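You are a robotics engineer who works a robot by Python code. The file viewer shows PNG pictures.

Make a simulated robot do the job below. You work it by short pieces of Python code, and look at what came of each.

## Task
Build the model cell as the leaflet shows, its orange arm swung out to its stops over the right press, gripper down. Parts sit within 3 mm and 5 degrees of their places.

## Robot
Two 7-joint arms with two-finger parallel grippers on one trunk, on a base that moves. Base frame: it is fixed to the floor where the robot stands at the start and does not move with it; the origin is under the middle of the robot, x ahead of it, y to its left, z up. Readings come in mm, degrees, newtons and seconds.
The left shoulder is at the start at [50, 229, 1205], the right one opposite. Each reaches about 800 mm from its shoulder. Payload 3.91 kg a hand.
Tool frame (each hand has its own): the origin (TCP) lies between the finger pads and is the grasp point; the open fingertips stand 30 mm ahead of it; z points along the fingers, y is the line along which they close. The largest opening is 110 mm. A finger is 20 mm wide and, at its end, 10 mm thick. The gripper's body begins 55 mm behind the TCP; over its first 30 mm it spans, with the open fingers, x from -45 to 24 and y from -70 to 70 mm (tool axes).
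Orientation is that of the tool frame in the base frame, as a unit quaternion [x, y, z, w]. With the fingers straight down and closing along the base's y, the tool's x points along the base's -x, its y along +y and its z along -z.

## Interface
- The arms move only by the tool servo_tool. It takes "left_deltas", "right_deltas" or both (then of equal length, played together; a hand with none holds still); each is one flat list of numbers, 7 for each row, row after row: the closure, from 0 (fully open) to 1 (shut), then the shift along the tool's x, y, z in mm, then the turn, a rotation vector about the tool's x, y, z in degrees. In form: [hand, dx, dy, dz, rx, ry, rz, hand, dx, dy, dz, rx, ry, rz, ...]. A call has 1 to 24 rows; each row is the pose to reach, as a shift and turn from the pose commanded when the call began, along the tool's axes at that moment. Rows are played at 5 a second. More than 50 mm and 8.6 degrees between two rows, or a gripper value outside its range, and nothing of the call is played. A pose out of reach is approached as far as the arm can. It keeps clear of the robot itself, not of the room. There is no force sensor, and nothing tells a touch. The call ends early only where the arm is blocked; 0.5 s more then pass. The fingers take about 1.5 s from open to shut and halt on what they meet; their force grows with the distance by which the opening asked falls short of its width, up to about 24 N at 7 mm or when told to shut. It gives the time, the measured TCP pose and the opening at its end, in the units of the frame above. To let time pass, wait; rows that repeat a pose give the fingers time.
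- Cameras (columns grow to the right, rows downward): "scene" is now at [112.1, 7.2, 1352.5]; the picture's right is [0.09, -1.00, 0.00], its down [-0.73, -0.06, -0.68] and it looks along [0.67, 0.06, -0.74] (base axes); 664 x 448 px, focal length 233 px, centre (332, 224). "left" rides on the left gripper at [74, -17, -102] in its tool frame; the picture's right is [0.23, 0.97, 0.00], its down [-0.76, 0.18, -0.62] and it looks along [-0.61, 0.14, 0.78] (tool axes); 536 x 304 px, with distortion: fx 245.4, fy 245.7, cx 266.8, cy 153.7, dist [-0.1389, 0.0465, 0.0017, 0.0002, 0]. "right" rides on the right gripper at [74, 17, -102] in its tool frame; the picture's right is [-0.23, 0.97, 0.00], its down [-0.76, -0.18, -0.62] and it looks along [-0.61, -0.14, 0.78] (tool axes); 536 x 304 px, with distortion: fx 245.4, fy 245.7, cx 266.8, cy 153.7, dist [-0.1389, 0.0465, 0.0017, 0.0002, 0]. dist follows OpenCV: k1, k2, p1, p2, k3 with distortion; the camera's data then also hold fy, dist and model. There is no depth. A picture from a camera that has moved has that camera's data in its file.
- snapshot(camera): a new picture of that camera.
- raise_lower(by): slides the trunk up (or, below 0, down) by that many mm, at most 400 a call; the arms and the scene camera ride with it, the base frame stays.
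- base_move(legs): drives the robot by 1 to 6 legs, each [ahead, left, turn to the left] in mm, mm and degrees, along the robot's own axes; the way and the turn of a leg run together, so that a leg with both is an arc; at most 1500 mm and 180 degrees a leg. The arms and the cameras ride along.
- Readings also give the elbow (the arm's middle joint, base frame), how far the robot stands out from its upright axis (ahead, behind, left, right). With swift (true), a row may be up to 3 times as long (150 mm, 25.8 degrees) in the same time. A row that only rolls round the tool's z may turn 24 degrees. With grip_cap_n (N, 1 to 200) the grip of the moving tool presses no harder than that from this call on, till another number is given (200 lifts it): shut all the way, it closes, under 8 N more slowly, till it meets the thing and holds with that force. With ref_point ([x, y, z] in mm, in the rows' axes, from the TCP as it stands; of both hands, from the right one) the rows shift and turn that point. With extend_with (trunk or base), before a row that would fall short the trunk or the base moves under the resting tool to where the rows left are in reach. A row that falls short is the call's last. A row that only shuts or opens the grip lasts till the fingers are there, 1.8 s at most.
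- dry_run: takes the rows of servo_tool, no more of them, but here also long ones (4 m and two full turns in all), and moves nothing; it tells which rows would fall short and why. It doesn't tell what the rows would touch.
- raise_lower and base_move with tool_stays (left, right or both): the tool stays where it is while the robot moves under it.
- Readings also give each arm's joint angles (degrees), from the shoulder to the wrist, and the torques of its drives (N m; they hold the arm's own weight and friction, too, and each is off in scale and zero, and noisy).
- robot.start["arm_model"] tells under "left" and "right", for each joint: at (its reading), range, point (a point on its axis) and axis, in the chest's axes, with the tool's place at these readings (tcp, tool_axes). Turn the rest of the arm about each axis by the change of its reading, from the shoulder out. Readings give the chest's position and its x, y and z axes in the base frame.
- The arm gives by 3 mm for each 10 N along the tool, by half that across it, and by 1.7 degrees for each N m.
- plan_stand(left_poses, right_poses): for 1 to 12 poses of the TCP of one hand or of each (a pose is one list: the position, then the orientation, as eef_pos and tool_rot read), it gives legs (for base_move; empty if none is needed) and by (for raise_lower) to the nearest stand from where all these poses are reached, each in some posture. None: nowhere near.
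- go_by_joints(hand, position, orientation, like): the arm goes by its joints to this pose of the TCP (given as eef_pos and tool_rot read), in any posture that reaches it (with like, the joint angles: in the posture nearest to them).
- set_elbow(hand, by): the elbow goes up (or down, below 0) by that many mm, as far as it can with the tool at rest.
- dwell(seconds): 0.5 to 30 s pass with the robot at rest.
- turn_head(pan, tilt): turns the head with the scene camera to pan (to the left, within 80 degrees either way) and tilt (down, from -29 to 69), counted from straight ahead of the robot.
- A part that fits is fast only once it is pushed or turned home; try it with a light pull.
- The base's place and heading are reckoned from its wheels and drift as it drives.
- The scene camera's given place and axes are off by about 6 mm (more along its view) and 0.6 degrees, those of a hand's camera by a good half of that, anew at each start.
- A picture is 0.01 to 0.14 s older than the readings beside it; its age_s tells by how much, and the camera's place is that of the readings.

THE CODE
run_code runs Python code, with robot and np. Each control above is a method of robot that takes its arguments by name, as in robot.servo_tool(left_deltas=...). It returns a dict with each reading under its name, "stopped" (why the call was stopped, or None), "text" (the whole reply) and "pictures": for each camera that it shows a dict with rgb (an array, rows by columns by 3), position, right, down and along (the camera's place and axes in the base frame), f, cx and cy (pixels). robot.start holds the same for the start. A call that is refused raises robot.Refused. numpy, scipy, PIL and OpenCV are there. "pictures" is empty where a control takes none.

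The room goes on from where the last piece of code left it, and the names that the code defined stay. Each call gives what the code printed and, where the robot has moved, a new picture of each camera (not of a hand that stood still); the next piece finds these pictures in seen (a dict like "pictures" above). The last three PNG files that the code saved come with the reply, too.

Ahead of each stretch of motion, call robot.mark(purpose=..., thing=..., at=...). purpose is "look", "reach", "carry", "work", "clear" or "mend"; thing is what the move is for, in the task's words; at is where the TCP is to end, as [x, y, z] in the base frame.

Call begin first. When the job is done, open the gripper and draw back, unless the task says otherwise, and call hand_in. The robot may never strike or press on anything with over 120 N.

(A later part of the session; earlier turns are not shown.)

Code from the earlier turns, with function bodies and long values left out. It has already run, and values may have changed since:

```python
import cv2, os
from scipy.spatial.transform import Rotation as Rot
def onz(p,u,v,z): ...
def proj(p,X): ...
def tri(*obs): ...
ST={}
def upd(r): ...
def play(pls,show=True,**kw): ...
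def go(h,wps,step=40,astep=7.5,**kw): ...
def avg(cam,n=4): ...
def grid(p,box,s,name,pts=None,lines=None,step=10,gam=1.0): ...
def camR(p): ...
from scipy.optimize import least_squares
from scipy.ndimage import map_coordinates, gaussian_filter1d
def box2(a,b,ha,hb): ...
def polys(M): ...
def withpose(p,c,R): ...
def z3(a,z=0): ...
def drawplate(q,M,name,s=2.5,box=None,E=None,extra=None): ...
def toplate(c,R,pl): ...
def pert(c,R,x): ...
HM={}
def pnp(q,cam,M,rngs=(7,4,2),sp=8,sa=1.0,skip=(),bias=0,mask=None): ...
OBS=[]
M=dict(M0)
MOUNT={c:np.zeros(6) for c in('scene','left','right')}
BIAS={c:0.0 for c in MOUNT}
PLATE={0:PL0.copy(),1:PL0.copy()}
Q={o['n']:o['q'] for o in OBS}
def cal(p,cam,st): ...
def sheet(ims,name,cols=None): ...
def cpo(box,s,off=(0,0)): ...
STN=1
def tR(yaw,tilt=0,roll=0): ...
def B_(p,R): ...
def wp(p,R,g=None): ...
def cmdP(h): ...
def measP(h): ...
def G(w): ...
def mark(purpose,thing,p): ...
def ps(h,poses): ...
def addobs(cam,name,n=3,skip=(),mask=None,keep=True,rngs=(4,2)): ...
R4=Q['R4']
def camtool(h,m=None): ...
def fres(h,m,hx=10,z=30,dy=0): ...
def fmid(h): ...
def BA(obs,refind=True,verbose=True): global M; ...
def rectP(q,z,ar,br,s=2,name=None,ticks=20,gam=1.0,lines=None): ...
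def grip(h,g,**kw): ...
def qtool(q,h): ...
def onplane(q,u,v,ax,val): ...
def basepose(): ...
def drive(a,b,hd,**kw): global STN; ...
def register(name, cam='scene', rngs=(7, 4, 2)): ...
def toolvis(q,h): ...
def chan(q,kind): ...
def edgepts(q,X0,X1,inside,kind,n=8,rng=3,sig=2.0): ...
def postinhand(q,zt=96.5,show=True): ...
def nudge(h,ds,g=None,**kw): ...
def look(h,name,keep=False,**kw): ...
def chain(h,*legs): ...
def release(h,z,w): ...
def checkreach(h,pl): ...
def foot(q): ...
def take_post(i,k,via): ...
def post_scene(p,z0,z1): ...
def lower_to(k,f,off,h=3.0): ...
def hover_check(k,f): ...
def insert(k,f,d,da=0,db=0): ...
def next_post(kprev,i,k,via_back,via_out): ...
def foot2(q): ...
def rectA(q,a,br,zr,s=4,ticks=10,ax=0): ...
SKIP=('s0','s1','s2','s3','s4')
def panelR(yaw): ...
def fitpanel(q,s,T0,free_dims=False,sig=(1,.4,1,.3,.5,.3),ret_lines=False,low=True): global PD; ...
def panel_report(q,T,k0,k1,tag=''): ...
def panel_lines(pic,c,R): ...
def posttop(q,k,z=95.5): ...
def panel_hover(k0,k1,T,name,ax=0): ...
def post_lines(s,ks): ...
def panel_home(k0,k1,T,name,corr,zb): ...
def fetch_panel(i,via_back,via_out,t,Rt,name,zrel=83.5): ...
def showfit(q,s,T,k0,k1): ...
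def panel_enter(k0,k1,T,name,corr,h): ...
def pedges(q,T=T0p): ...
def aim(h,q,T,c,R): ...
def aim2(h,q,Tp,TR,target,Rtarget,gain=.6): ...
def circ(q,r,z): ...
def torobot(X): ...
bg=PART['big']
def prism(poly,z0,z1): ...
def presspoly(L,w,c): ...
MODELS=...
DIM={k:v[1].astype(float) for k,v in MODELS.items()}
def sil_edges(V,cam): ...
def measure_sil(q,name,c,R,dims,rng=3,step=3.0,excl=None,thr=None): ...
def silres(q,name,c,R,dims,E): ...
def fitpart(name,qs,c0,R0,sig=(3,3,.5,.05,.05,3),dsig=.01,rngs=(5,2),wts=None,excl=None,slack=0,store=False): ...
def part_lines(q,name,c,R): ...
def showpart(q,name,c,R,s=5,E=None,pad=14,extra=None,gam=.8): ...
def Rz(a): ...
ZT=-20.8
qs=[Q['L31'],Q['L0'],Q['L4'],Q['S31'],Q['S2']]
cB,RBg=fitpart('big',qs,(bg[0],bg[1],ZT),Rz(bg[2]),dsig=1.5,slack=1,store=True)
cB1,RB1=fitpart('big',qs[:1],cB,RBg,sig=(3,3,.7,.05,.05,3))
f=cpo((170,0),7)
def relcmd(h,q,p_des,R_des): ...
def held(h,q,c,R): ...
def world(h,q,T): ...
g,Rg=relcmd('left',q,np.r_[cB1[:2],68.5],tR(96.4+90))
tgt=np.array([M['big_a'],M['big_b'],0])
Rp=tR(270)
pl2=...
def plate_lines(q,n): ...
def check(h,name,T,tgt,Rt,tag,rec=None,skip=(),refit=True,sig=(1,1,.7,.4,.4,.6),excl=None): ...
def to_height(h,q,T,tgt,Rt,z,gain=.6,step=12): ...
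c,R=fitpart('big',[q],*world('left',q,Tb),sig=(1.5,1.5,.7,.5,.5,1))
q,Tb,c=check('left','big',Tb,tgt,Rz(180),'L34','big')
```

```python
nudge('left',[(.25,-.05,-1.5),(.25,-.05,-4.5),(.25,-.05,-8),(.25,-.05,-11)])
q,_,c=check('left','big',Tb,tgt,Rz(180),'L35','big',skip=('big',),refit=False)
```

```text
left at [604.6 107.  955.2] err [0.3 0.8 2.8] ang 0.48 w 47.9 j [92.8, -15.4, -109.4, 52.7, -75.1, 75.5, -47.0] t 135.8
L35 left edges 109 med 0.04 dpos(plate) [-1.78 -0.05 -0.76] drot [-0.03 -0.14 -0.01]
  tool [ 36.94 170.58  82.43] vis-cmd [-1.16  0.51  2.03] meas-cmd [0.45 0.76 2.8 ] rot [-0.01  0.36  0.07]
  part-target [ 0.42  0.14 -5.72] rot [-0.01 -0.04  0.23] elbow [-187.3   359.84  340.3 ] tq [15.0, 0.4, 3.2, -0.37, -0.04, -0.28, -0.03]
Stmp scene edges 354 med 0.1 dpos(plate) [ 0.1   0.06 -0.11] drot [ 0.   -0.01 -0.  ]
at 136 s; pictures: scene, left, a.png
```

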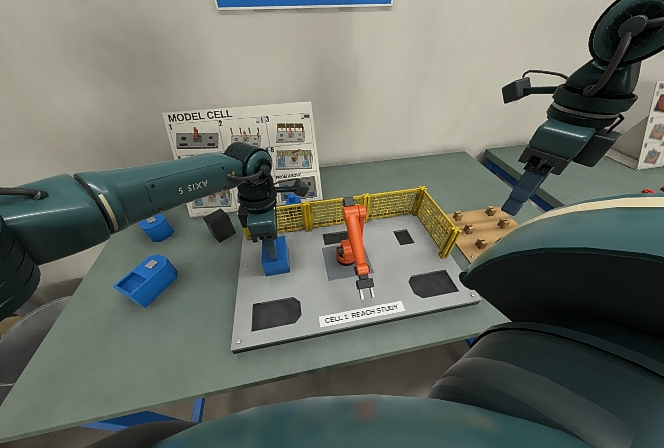

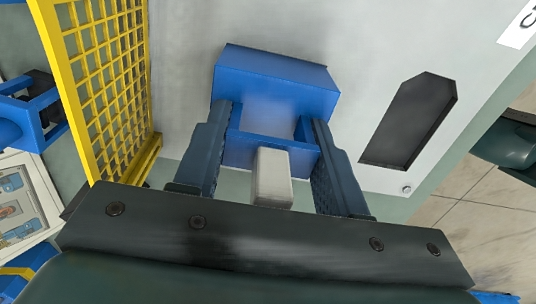

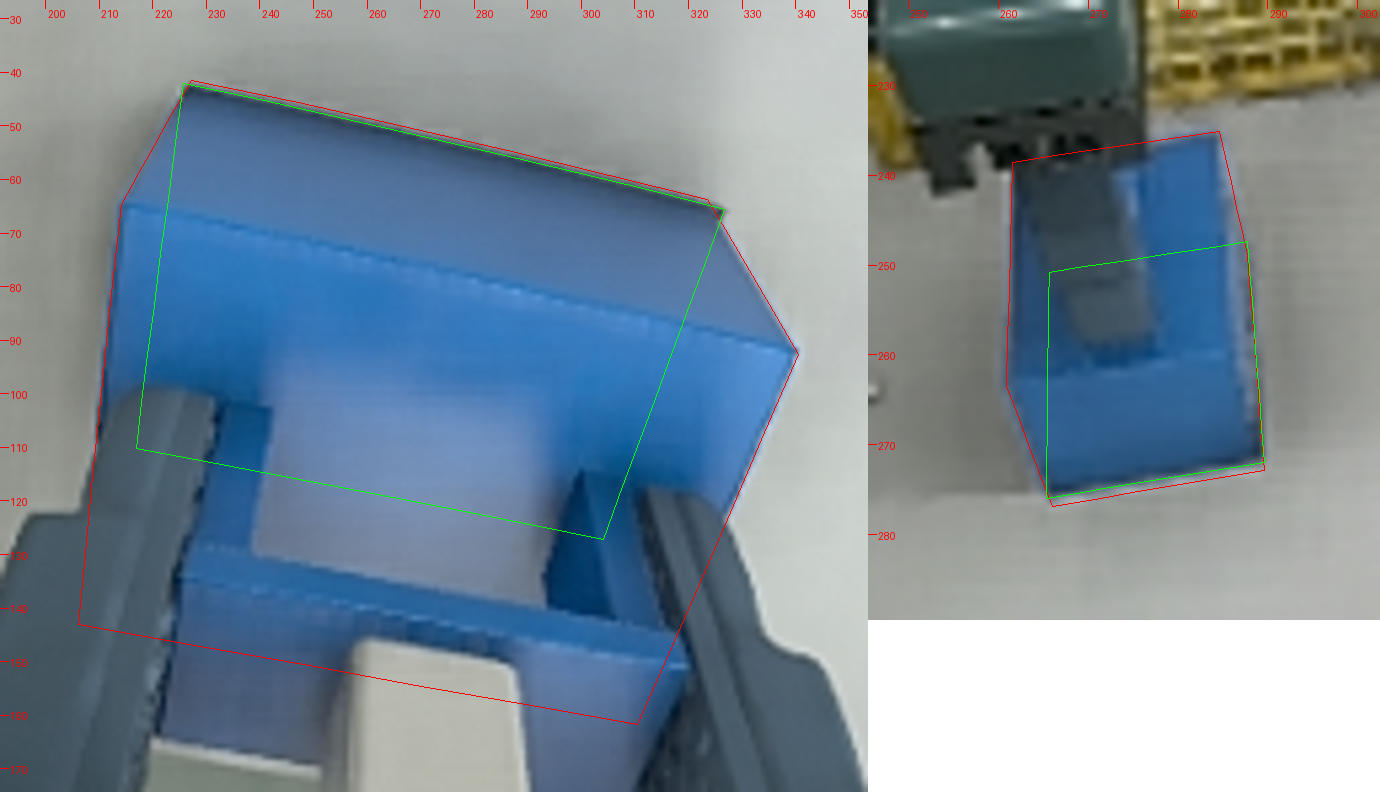

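```python
qs=[Q['L0'],Q['L4'],Q['S31'],Q['S2'],Q['S0']]
c1,R1=fitpart('base',qs,(41,463,ZT),Rz(-34),dsig=1.0,slack=1,store=True)
qs2=[Q['L4'],Q['S31'],Q['S2'],Q['S0']]
c2,R2b=fitpart('base',qs2,(236,516,ZT),Rz(217),slack=1)
yaw1=R1.as_euler('ZYX',degrees=True)[0]
mark('clear','tall machine',(37,170,165))
p,R=release('left',82.3,70)
h1=np.r_[c1[:2],95];Rg=tR(yaw1)
mark('reach','press bed',h1)
pl=chain('left',([wp(p+[0,0,84],R),wp(p+[0,50,100],tR(280),G(80)),wp(h1+[0,-35,55],tR(yaw1-6),G(86)),wp(h1,Rg)],42,True))
if checkreach('left',pl):
    play({'left':pl});q=addobs('left','L36',skip=SKIP,keep=False)
    c,R=fitpart('base',[q],c1,R1,sig=(3,3,.7,.05,.05,3));showpart(q,'base',c,R,7,fitpart.Es[0]).save('a.png')
```

```text
base at [ 39.05 461.83 -20.55] ypr [-34.22  -0.02  -0.  ] dims [49.71 28.37 55.07 14.61] n [53, 78, 82, 69, 59] med px [0.09, 0.06, 0.05, 0.05, 0.06] ('slide', array([-0.1, -0.5,  0.4, -1.1, -0.8,  1.5,  0.7,  0.4, -0.6, -0.2,  0. ,  0.2,  0.4,  0.8, -0.5]))
  base at [235.33 515.89 -20.29] ypr [-141.87    0.     -0.01] dims [49.71 28.37 55.07 14.61] n [45, 38, 30, 27] med px [0.14, 0.14, 0.1, 0.06] ('slide', array([-0.5, -0.4,  1. , -0.3,  0. ,  0.5,  0. ,  0.7,  0.2,  0.8, -0.4,  0.3]))
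left at [555.2 394.1 966.9] err [-0.8  0.2 -0.1] ang 0.42 w 86.1 j [96.7, 16.2, -115.4, 57.3, -71.0, 74.4, -19.9] t 139.7
L36 left edges 24 med 0.05 dpos(plate) [-0.02 -0.01  0.04] drot [-0.07  0.04 -0.08]
  base at [ 41.9  461.8  -16.89] ypr [-34.13  -0.03   0.01] dims [49.71 28.38 55.07 14.61] n [92] med px [0.11]
at 140 s; pictures: scene, left, a.png
```

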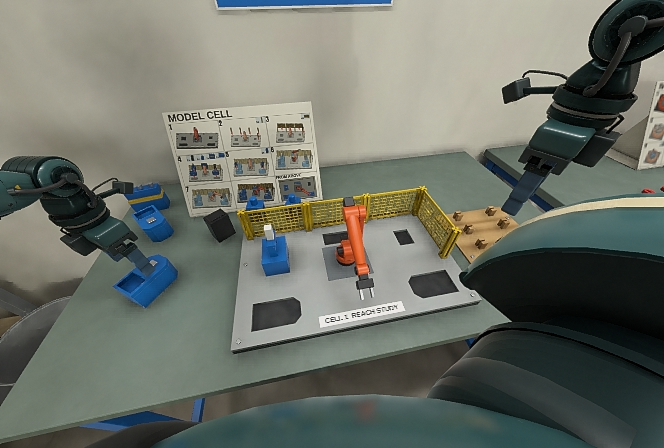

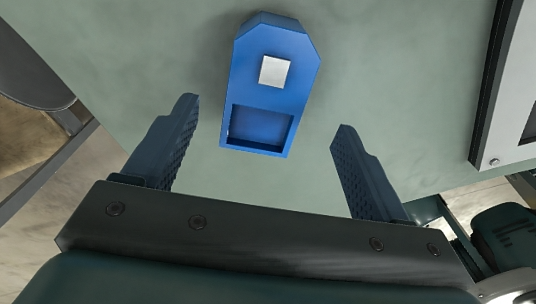

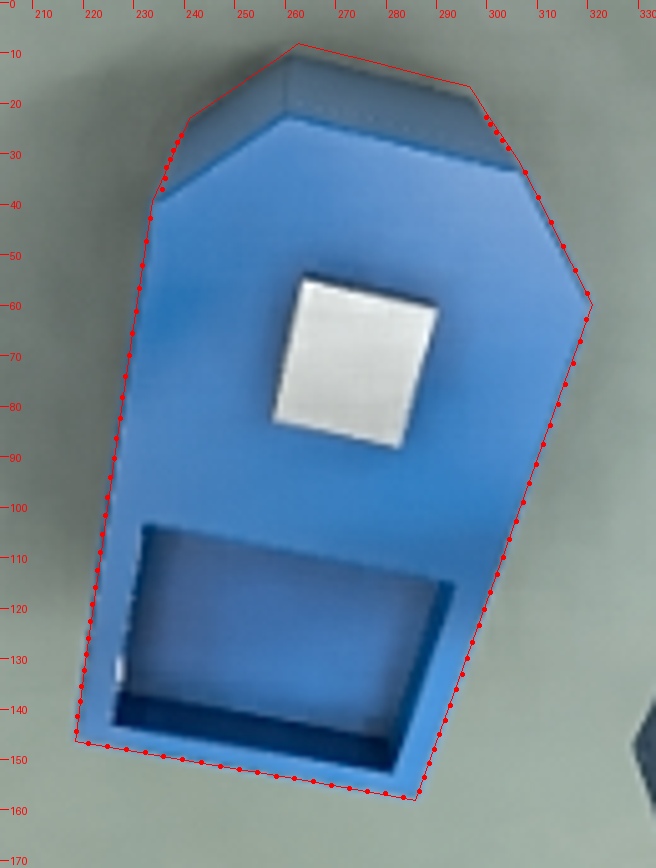

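```python
def fingermask(h,w):
    m=HM[h].copy();qt=qtool(R4,h)
    for sg in(1,-1):
        for (t,z0,z1) in((12,-60,31.5),(22,-60,6)):
            V=np.array([[x,sg*y,z] for x in(-11,11) for y in(w/2-.5,w/2+t) for z in(z0,z1)])
            cv2.fillConvexPoly(m,cv2.convexHull(proj(qt,V).astype(np.float32)).astype(np.int32),1)
    return cv2.dilate(m,np.ones((5,5),np.uint8))
_ms=measure_sil
def measure_sil(q,name,c,R,dims,rng=3,step=3.0,excl=None,thr=None):
    f,_,kinds=MODELS[name];cam=R.inv().apply(q['position']-c);out=[];img=q['rgb'].astype(np.float32);H,Wd=img.shape[:2]
    val=lambda im,x:map_coordinates(im,[[x[1]],[x[0]]],order=1,mode='nearest')[0]
    bl=img[...,2]-img[...,0];gy=img.mean(2);ye=(img[...,0]+img[...,1])/2-img[...,2];fm=q.get('fmask')
    for k,(V,kind) in enumerate(zip(f(dims),kinds)):
        g=chan(q,kind) if kind=='dark' else 100*bl/(gy+25);ctr=proj(q,c+R.apply(V.mean(0)))[0]
        if kind=='blue': g=bl-.35*gy
        for i,j in sil_edges(V,cam):
            L=np.linalg.norm(V[j]-V[i]);pl=np.linalg.norm(np.diff(proj(q,c+R.apply(V[[i,j]])),axis=0))
            if pl<5: continue
            m=max(2,int(min(L/step*1.5,pl/2)));mar=min(.3,2.5/pl)
            for t in np.linspace(mar,1-mar,m):
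                X=V[i]+t*(V[j]-V[i]);Xw=c+R.apply(X)
                if (Xw-q['position'])@q['along']<.5*np.linalg.norm(Xw-q['position']): continue
                if excl is not None and excl(X,Xw): continue
                p0,p1=proj(q,[Xw,Xw+R.apply(V[j]-V[i])*.01])
                if not(3<p0[0]<Wd-4 and 3<p0[1]<H-4): continue
                if fm is not None and fm[int(p0[1]),int(p0[0])]: continue
                tg=(p1-p0)/np.linalg.norm(p1-p0);nn=np.array([tg[1],-tg[0]]);nn*=np.sign(nn@(p0-ctr))
                ss=np.arange(-rng-3,rng+3.01,.25)
                pr=np.mean([map_coordinates(g,(p0+np.outer(ss,nn)+tg*e).T[::-1],order=1,mode='nearest') for e in(-.6,0,.6)],0)
                gr=-gaussian_filter1d(pr,2.0,order=1)*4;cc=np.where(abs(ss)<=rng)[0];jj=cc[np.argmax(gr[cc])]
                if jj in(cc[0],cc[-1]) or gr[jj]<(thr or 7): continue
                den=gr[jj-1]-2*gr[jj]+gr[jj+1];s=ss[jj]+(.125*(gr[jj-1]-gr[jj+1])/den if den<0 else 0);e=p0+nn*s
                o,ii=e+nn*2.5,e-nn*2
                if kind=='blue' and (val(bl,ii)<(24 if fm is not None else 45) or val(bl,o)>14 or val(ye,o)>40): continue
                if kind=='dark' and (val(gy,ii)>75 or abs(val(bl,ii))>13 or val(gy,o)<75 or val(ye,o)>40 or val(bl,o)>25): continue
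                out.append((k,i,j,t,e[0],e[1],nn[0],nn[1]))
    return np.array(out).reshape(-1,8)
_addobs=addobs
def addobs(cam,name,**kw):
    if cam!='scene' and 'mask' not in kw: kw['mask']=fingermask(cam,ST[cam+'_width'])
    q=_addobs(cam,name,**kw)
    if cam!='scene': q['fmask']=kw['mask']
    return q
Q['L36']['fmask']=fingermask('left',86.1)
qs=[Q['L36'],Q['L0'],Q['L4'],Q['S31'],Q['S2'],Q['S0']]
c1,R1=fitpart('base',qs,c1,R1,dsig=1.5,slack=.8,store=True,sig=(3,3,.3,.05,.05,3))
q=Q['L36'];c,R=fitpart('base',[q],c1,R1,sig=(3,3,.7,.05,.05,3))
ql=withpose(q,R.inv().apply(q['position']-c),R.inv()*camR(q))
sheet([showpart(q,'base',c,R,7,fitpart.Es[0]),rectP(ql,DIM['base'][2],(-56,56),(-35,35),8,ticks=5)],'a.png')
```

```text
base at [ 39.52 462.22 -20.41] ypr [-34.24  -0.03   0.01] dims [49.78 28.96 54.1  13.82] n [160, 52, 77, 78, 69, 61] med px [0.08, 0.08, 0.07, 0.07, 0.06, 0.09] ('slide', array([ 0.8,  0.4,  2. , -0. , -0.6,  0.1, -1.1, -0.4,  0.7,  0.6,  0.4, -0.9, -0.3, -0. , -0.2,  0.1,  0.3, -0.7]))
  base at [ 40.32 462.61 -18.38] ypr [-34.27  -0.     0.04] dims [49.78 28.97 54.11 13.82] n [160] med px [0.09]
at 140 s; pictures: a.png
```

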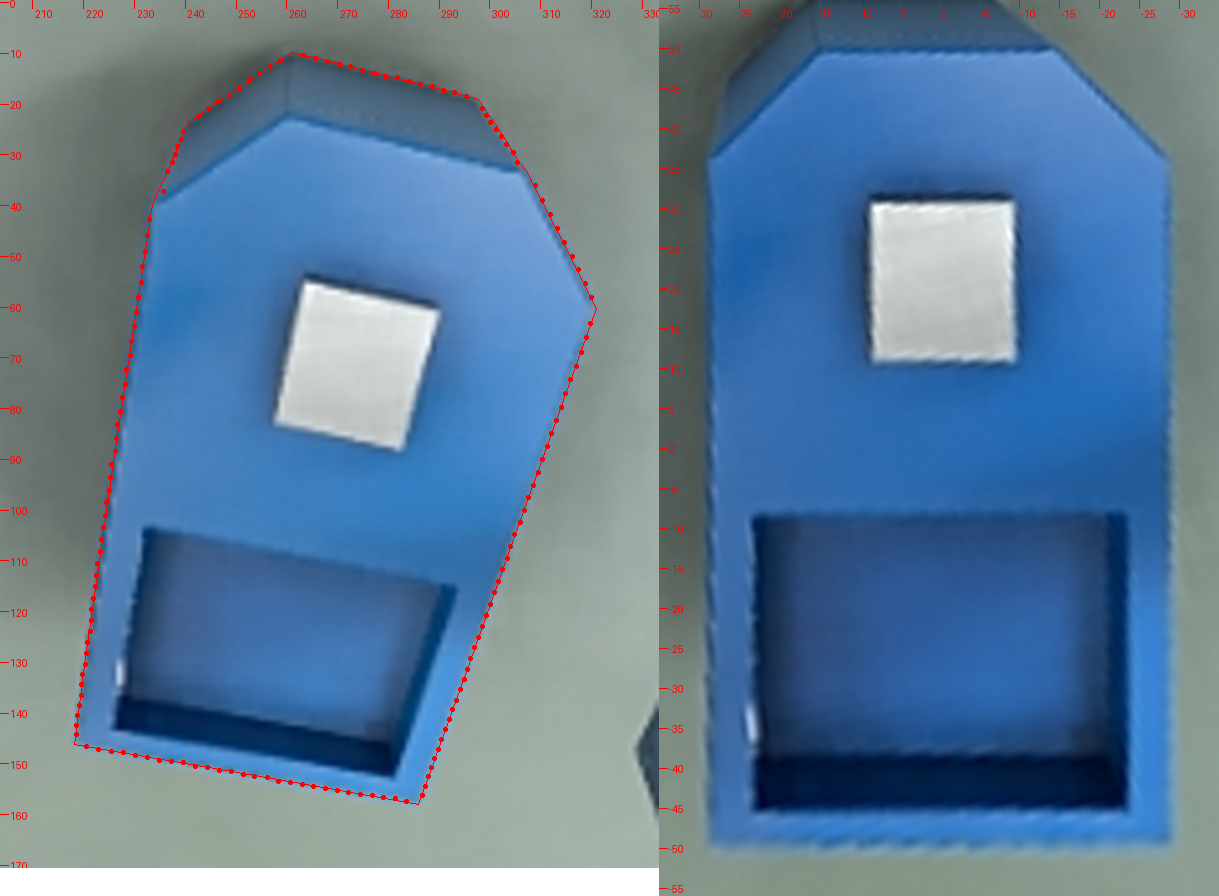

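```python
def take(h,name,q,c,R,gz,Rg,wopen,wexp,tag,via,tgt,Rp,hz,thing,gxy=None,rec=None,Rt=None,skip=(),excl=None,step=40):
    g,Rg=relcmd(h,q,np.r_[c[:2] if gxy is None else gxy,gz],Rg);zoff=gz-ZT
    end=wp(np.array(tgt)+[0,0,hz+zoff],Rp)
    if not checkreach(h,chain(h,([wp(g,Rg),wp(g+[0,0,20],Rg)]+[wp(v,r) for v,r in via]+[end],40,True))): return
    mark('reach',thing,g)
    p0=cmdP(h)[0];go(h,[wp(np.r_[g[:2],.5*(g[2]+p0[2])],Rg,G(wopen)),wp(g,Rg,G(wopen))],step=28);grip(h,1.0)
    qg=addobs(h,tag+'g',skip=SKIP,keep=False)
    c,R=fitpart(name,[qg],c,R,sig=(3,3,1,.3,.3,3),excl=excl);T=held(h,qg,c,R);print('  held',T[0])
    im=showpart(qg,name,c,R,5,fitpart.Es[0])
    if abs(ST[h+'_width']-wexp)>3.5: print('odd width');im.save('a.png');return
    mark('carry',thing,np.array(tgt)+[0,0,zoff-5])
    play({h:chain(h,([wp(g+[0,0,18],Rg)],10,False),([wp(v,r) for v,r in via]+[end],step,True))})
    q,p,R_=look(h,tag,keep=True,skip=SKIP+tuple(skip))
    c,R=fitpart(name,[q],*world(h,q,T),sig=(1.5,1.5,1,.5,.5,1),excl=excl);T=held(h,q,c,R);print('  held',T[0],'part',c,'elbow',toplate(ST[h+'_elbow'],Rot.identity(),PLATE[STN])[0])
    sheet([im,showpart(q,name,c,R,5,fitpart.Es[0],extra=plate_lines(q,rec) if rec else None)],'a.png')
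    return q,T
SKIP=SKIP+('big',)
tgt=np.array([M['pl_a'],M['pl_b'],0])
res=take('left','base',q,c,R,24,tR(-34.26),78,58,'L37',[((20,440,75),tR(-40)),((-70,325,85),tR(-70)),((-95,210,80),tR(-89))],tgt,tR(-90),22,'press bed',rec='pl')
```

```text
left at [558.1 395.1 894.5] err [ 0.6  0.1 -1.5] ang 0.42 w 78.4 j [88.6, 13.4, -116.3, 50.9, -73.2, 69.0, -22.2] t 140.8
left at [557.8 394.7 894.6] err [ 0.3 -0.3 -1.4] ang 0.33 w 57.8 j [88.7, 13.5, -116.3, 51.2, -73.3, 68.9, -22.1] t 142.0
L37g left edges 0 med None dpos(plate) [0. 0. 0.] drot [0. 0. 0.]
  base at [ 40.81 462.24 -20.71] ypr [-34.35  -0.09   0.28] dims [49.78 28.96 54.11 13.82] n [82] med px [0.12] 
  held [-0.03 -0.24 43.4 ]
left at [470.6  88.6 939.5] err [-0.2  0.3  0.7] ang 0.26 w 57.8 j [99.3, -1.5, -112.7, 95.5, -81.9, 66.5, -19.0] t 145.1
L37 left edges 53 med 0.07 dpos(plate) [-0.9   0.08 -0.27] drot [0.01 0.01 0.02]
  tool [-97.77 174.94  67.18] vis-cmd [-1.26 -0.06  0.38] meas-cmd [-0.12  0.3   0.7 ] rot [-0.32  0.05 -0.04]
  base at [-98.17 175.47  23.89] ypr [-89.76   0.21   0.01] dims [49.78 28.97 54.1  13.82] n [71] med px [0.11] 
  held [-0.57  0.16 43.3 ] part [-98.17 175.47  23.89] elbow [-204.38  428.4   376.7 ]
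at 145 s; pictures: scene, left, a.png
```

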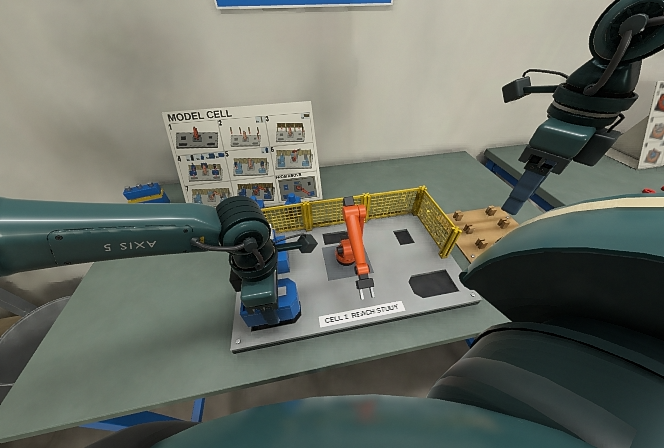

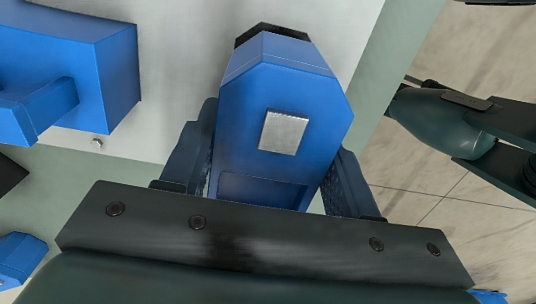

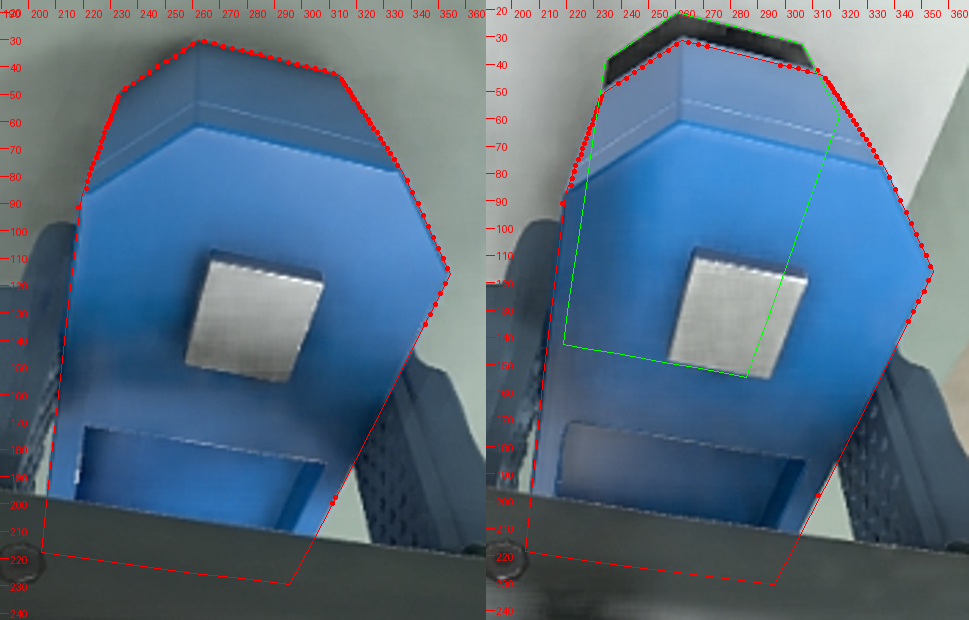

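```python
q,T=res
c,R=fitpart('base',[Q['L37g']],*world('left',Q['L37g'],T),sig=(1.5,1.5,1,.15,.15,.3));T=held('left',Q['L37g'],c,R);print(T[0])
to_height('left',q,T,tgt,Rz(-90),2.5)
q,T,c=check('left','base',T,tgt,Rz(-90),'L38','pl',refit=False)
```

```text
base at [ 40.74 462.22 -20.69] ypr [-34.32   0.06   0.18] dims [49.78 28.96 54.11 13.83] n [81] med px [0.13] 
[-0.07 -0.18 43.38]
left at [471.5  87.1 919.9] err [-0.7 -1.4  2.4] ang 0.21 w 57.8 j [97.0, -2.4, -114.5, 94.1, -83.8, 64.9, -18.9] t 146.0
L38 left edges 34 med 0.07 dpos(plate) [-0.33 -0.78 -0.66] drot [0.01 0.16 0.05]
  tool [-96.1  172.75  46.94] vis-cmd [-0.99 -2.2   1.44] meas-cmd [-0.89 -1.29  2.4 ] rot [-0.26  0.2  -0.1 ]
  part-target [ 0.31 -2.26  3.56] rot [ 0.1  -0.21  0.14] elbow [-205.39  426.04  362.1 ] tq [15.75, 0.42, 5.12, 0.25, -0.02, -0.15, 0.01]
Stmp scene edges 269 med 0.1 dpos(plate) [0.49 0.26 0.23] drot [-0.05  0.   -0.04]
at 146 s; pictures: scene, left, a.png
```

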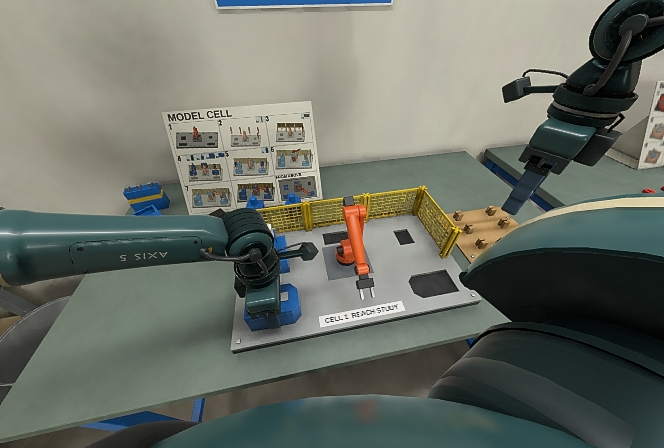

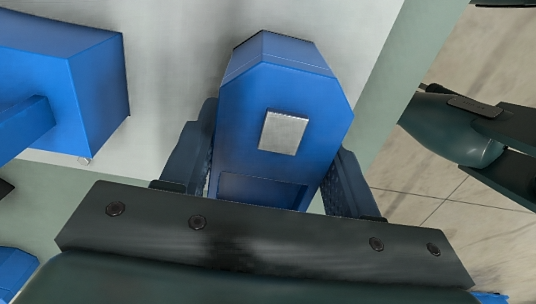

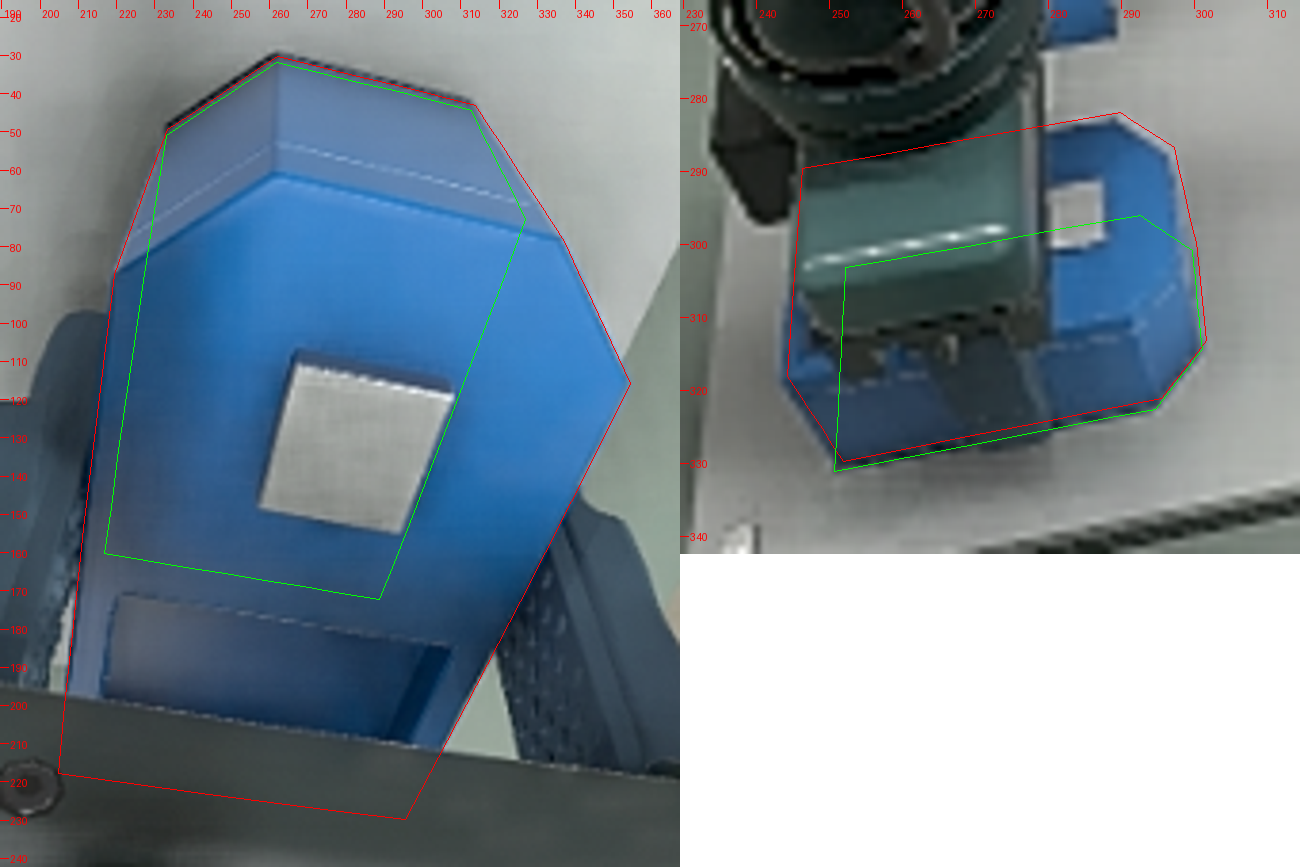

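```python
def rimcheck(q,name,c,R,rec,s=10,half=(40,30),ctr=None):
    V=MODELS[name][0](DIM[name])[0];B=c+R.apply(V[:len(V)//2]);ctr=c if ctr is None else ctr
    return rectP(q,0,(ctr[0]-half[0],ctr[0]+half[0]),(ctr[1]-half[1],ctr[1]+half[1]),s,ticks=2,lines=[B])
c,R=world('left',q,T)
rimcheck(q,'base',c,R,'pl',20,(35,14),c+[0,-42,0]).rotate(90,expand=True).save('a.png')
```

```text
at 146 s; pictures: a.png
```

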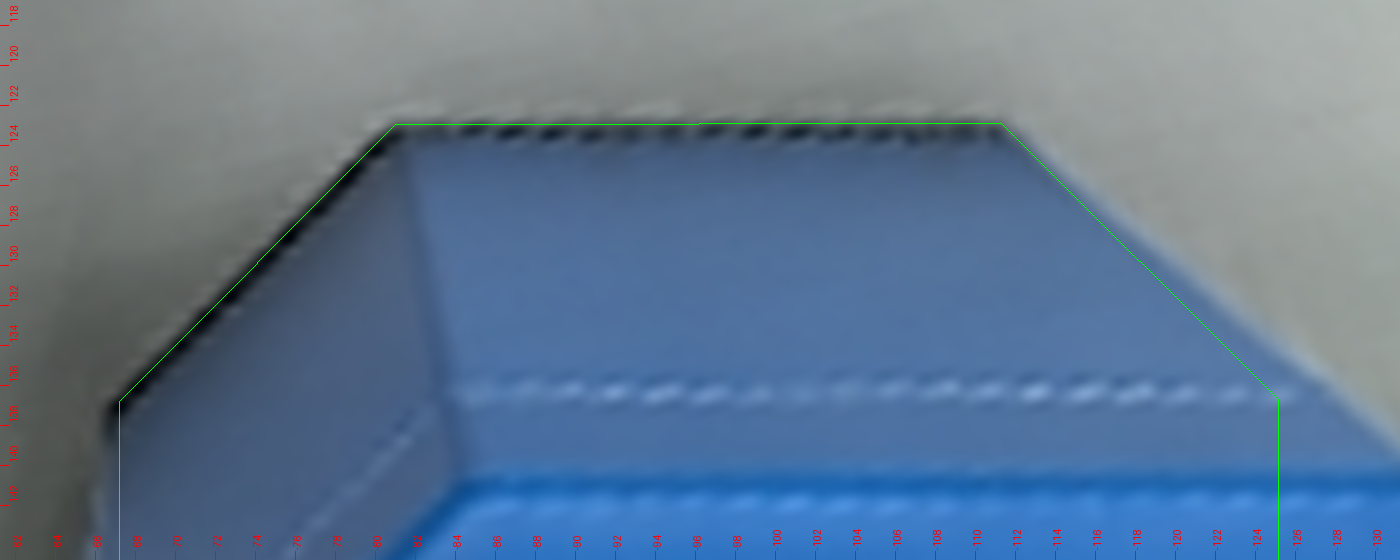

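```python
nudge('left',[(0,.7,-1.3),(0,.7,-4.5),(0,.7,-8),(0,.7,-11.5)])
q,_,c=check('left','base',T,tgt,Rz(-90),'L39','pl',skip=('pl',),refit=False)
```

```text
left at [471.1  89.1 909.5] err [-0.9 -0.1  3.5] ang 0.1 w 57.8 j [96.0, -2.8, -115.3, 93.3, -84.6, 64.4, -19.1] t 147.0
L39 left edges 22 med 0.08 dpos(plate) [-0.06 -0.44 -0.47] drot [0.03 0.05 0.06]
  tool [-95.82 174.83  37.35] vis-cmd [-0.71 -0.82  3.35] meas-cmd [-0.95  0.05  3.5 ] rot [-0.2   0.02 -0.03]
  part-target [ 0.64 -0.04 -6.03] rot [ 0.03 -0.02  0.2 ] elbow [-200.94  424.77  356.7 ] tq [13.0, 0.36, 3.84, 0.53, 0.18, -0.25, -0.1]
Stmp scene edges 269 med 0.1 dpos(plate) [0.6  0.14 0.  ] drot [-0.05 -0.01 -0.02]
at 147 s; pictures: scene, left, a.png
```

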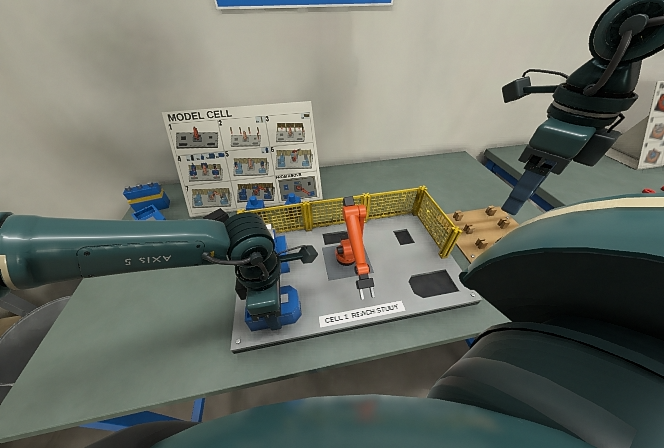

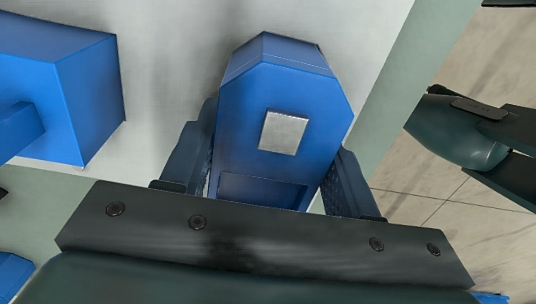

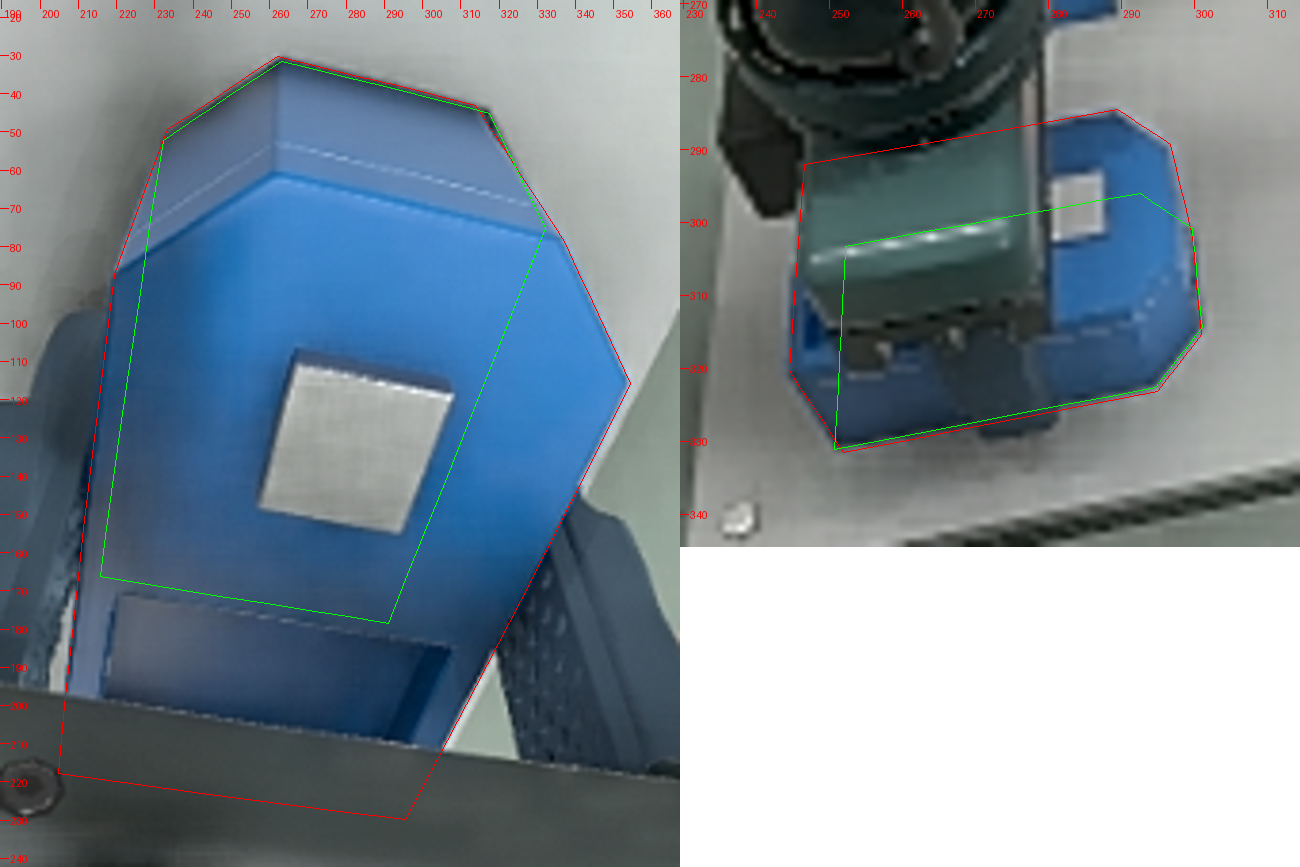

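```python
mark('clear','press bed',(-96,175,110))
p,R=release('left',37.5,80)
pl=chain('left',([wp(p+[0,0,55],R),wp(p+[5,50,100],tR(-82)),wp((35,430,165),tR(-30))],42,True))
if checkreach('left',pl):
    mark('reach','press bed',(236,516,95))
    play({'left':pl})
    drive(-440,165,-40,tool_stays='left')
    upd(robot.turn_head(pan=35,tilt=45))
    SKIP=SKIP+('pl',)
    print(measP('left')[0],ST['left_joint angles'],ST['left_elbow'])
    p=avg('scene',2);drawplate(cal(p,'scene',STN),M,'a.png',2.5)
```

```text
left at [ 556.9  362.6 1037.2] err [-0.5  0.7  0.2] ang 0.43 w 79.8 j [103.5, 16.0, -112.0, 62.5, -69.5, 80.8, -10.5] t 150.6
from [-455.94  105.61   22.19] leg [  6.9  64.2 -62.2]
now [-443.86  169.69  -38.91] 159.6
[ 32.18 437.72 165.7 ] [128.6, 125.3, -105.6, 125.4, -98.3, 115.7, 10.7] [309.5, 490.2, 1098.7]
at 161 s; pictures: scene, right, left, a.png
```

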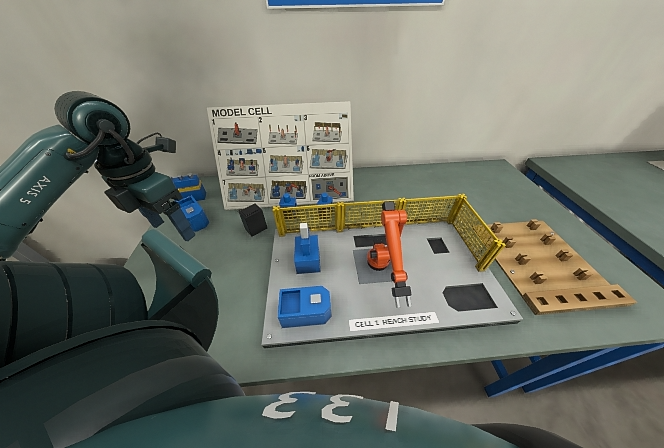

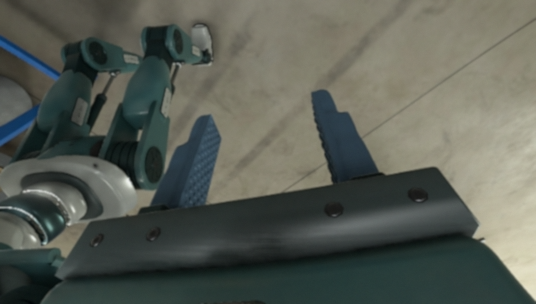

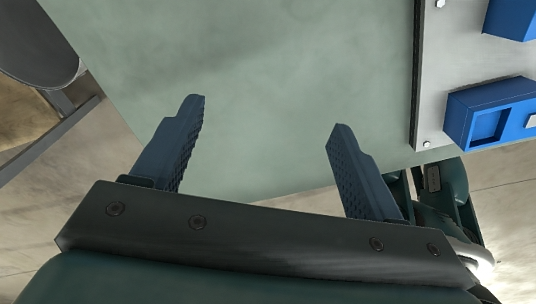

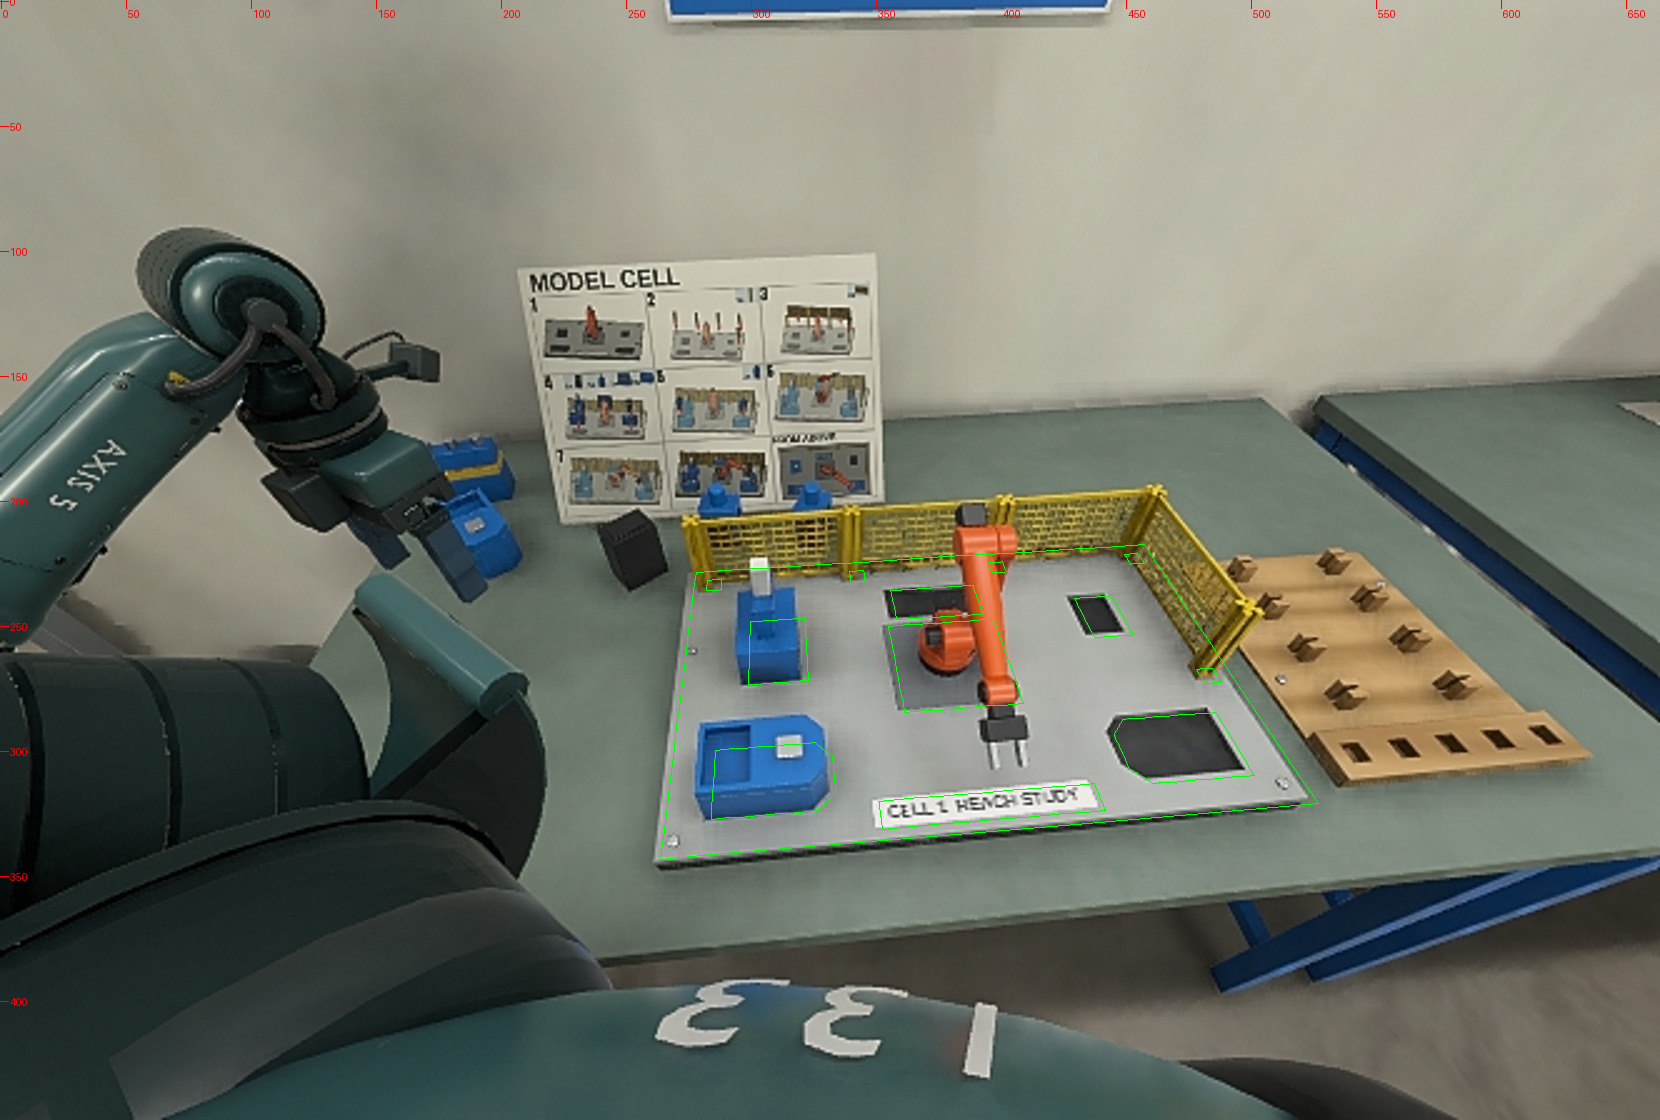

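```python
def register(name,cam='scene',rngs=(7,4,2)):
    p=avg(cam,2);q0=cal(p,cam,STN);q,E,res,x=pnp(q0,cam,M,rngs,sp=10,sa=1,bias=BIAS[cam],skip=SKIP)
    cb,Rb=pert(p['position'],camR(p),MOUNT[cam]);Rp=Rb*camR(q).inv();yaw=Rp.as_euler('zyx',degrees=True)[0]
    o=cb-Rp.apply(q['position']);old=PLATE[STN].copy();PLATE[STN]=np.r_[o[:2],old[2],yaw]
    print('register',len(E),np.median(abs(res)).round(2),'shift',PLATE[STN]-old,'z',o[2])
register('S40');s=addobs('scene','S40',skip=SKIP);q=addobs('left','L40',skip=SKIP)
def elbow(h): return toplate(ST[h+'_elbow'],Rot.identity(),PLATE[STN])[0]
print(basepose(),elbow('left'),toplate(np.array(ST['chest position'])+np.array(ST['chest axes']).T@[50,229,0],Rot.identity(),PLATE[STN])[0])
c2,R2b=fitpart('base',qs2+[s],c2,R2b,slack=1);yaw2=R2b.as_euler('ZYX',degrees=True)[0]+180
h2=np.r_[c2[:2],95];Rg=tR(yaw2)
pl=chain('left',([wp(h2+[-35,-12,45],tR(yaw2-8),G(84)),wp(h2,Rg)],40,True))
if checkreach('left',pl+[wp(np.r_[c2[:2],24],Rg,G(84))]):
    play({'left':pl});q=addobs('left','L41',skip=SKIP,keep=False);print(elbow('left'))
    c,R=fitpart('base',[q],c2,R2b,sig=(3,3,.7,.05,.05,3));showpart(q,'base',c,R,7,fitpart.Es[0]).save('a.png')
```

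```text
register 332 0.11 shift [1.16 7.08 0.   0.74] z 872.3266807187822
S40 scene edges 331 med 0.11 dpos(plate) [ 0.01  0.3  -0.37] drot [ 0.    0.03 -0.03]
L40 left edges 13 med 0.1 dpos(plate) [-0.43  0.01  0.42] drot [-0.09  0.03  0.08]
[-444.07  168.63  -39.65] [-182.4   593.92  226.7 ] [-257.33  310.94  332.4 ]
  base at [235.89 516.11 -20.49] ypr [-142.35    0.01   -0.01] dims [49.78 28.96 54.11 13.82] n [44, 39, 32, 28, 19] med px [0.1, 0.08, 0.18, 0.22, 0.12] ('slide', array([-0.3,  0.2,  0. ,  0.1,  0.1, -0.2,  0.2,  0.4, -0.1,  0.5, -0.5, -0.5, -0.5, -0.1, -0.1]))
left at [735.4 489.7 967.3] err [0.4 0.2 0.3] ang 0.33 w 84.1 j [103.6, 94.0, -111.9, 65.0, -87.3, 82.2, 48.4] t 163.9
L41 left edges 0 med None dpos(plate) [0. 0. 0.] drot [0. 0. 0.]
[-58.06 552.49 325.5 ]
  base at [239.85 517.58 -19.79] ypr [-142.12    0.02    0.01] dims [49.78 28.97 54.11 13.82] n [160] med px [0.11]
at 164 s; pictures: scene, left, a.png
```

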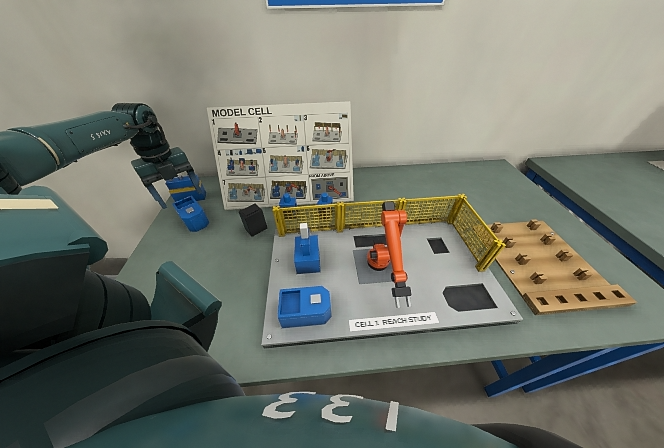

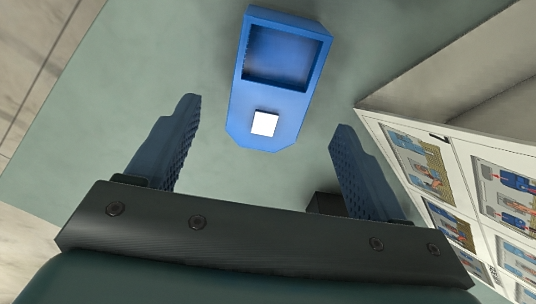

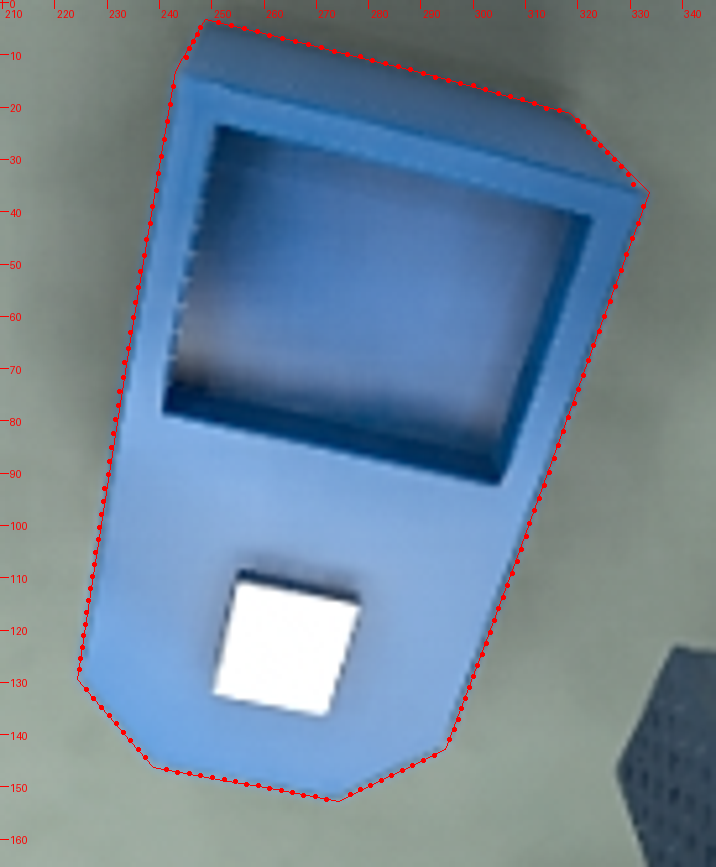

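```python
tgt=np.array([M['pr_a'],M['pr_b'],0]);y2=R.as_euler('ZYX',degrees=True)[0]+180
via=[((215,495,100),tR(y2-8)),((110,360,175),tR(0)),((30,170,220),tR(-40)),((-65,40,248),tR(-68)),((-95,-75,240),tR(-85)),((-97,-160,165),tR(-90)),((-97,-174,115),tR(-90))]
res=take('left','base',q,c,R,24,tR(y2),78,58,'L42',via,tgt,tR(-90),25,'press bed',rec='pr')
```

```text
left at [736.1 492.1 895.5] err [-2.2  0.3 -0.6] ang 0.32 w 77.9 j [93.5, 88.8, -120.2, 59.4, -75.6, 67.5, 45.0] t 165.0
left at [736.4 492.3 895.7] err [-1.9  0.5 -0.4] ang 0.16 w 57.7 j [93.4, 88.8, -120.1, 59.3, -75.5, 67.5, 45.0] t 166.2
L42g left edges 0 med None dpos(plate) [0. 0. 0.] drot [0. 0. 0.]
  base at [236.89 517.4  -19.77] ypr [-142.28    0.06   -0.11] dims [49.78 28.96 54.11 13.82] n [87] med px [0.08] 
  held [-1.55  0.03 43.08]
left at [ 533.6 -251.7  942. ] err [ 0.4 -1.5  0.2] ang 0.15 w 57.7 j [88.9, 2.6, -102.3, 72.2, -87.3, 77.8, 19.1] t 172.7
L42 left edges 48 med 0.06 dpos(plate) [-0.5   0.76  0.19] drot [-0.03  0.03  0.16]
  tool [ -97.61 -175.65   70.47] vis-cmd [-0.96 -0.89  0.67] meas-cmd [ 0.08 -1.56  0.2 ] rot [-0.2   0.1   0.02]
  base at [ -98.27 -173.68   27.49] ypr [90.26 -0.04  0.33] dims [49.78 28.97 54.1  13.82] n [86] med px [0.12] 
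  held [-2.05  0.51 42.98] part [ -98.27 -173.68   27.49] elbow [-19.84 109.61 323.1 ]
at 173 s; pictures: scene, left, a.png
```

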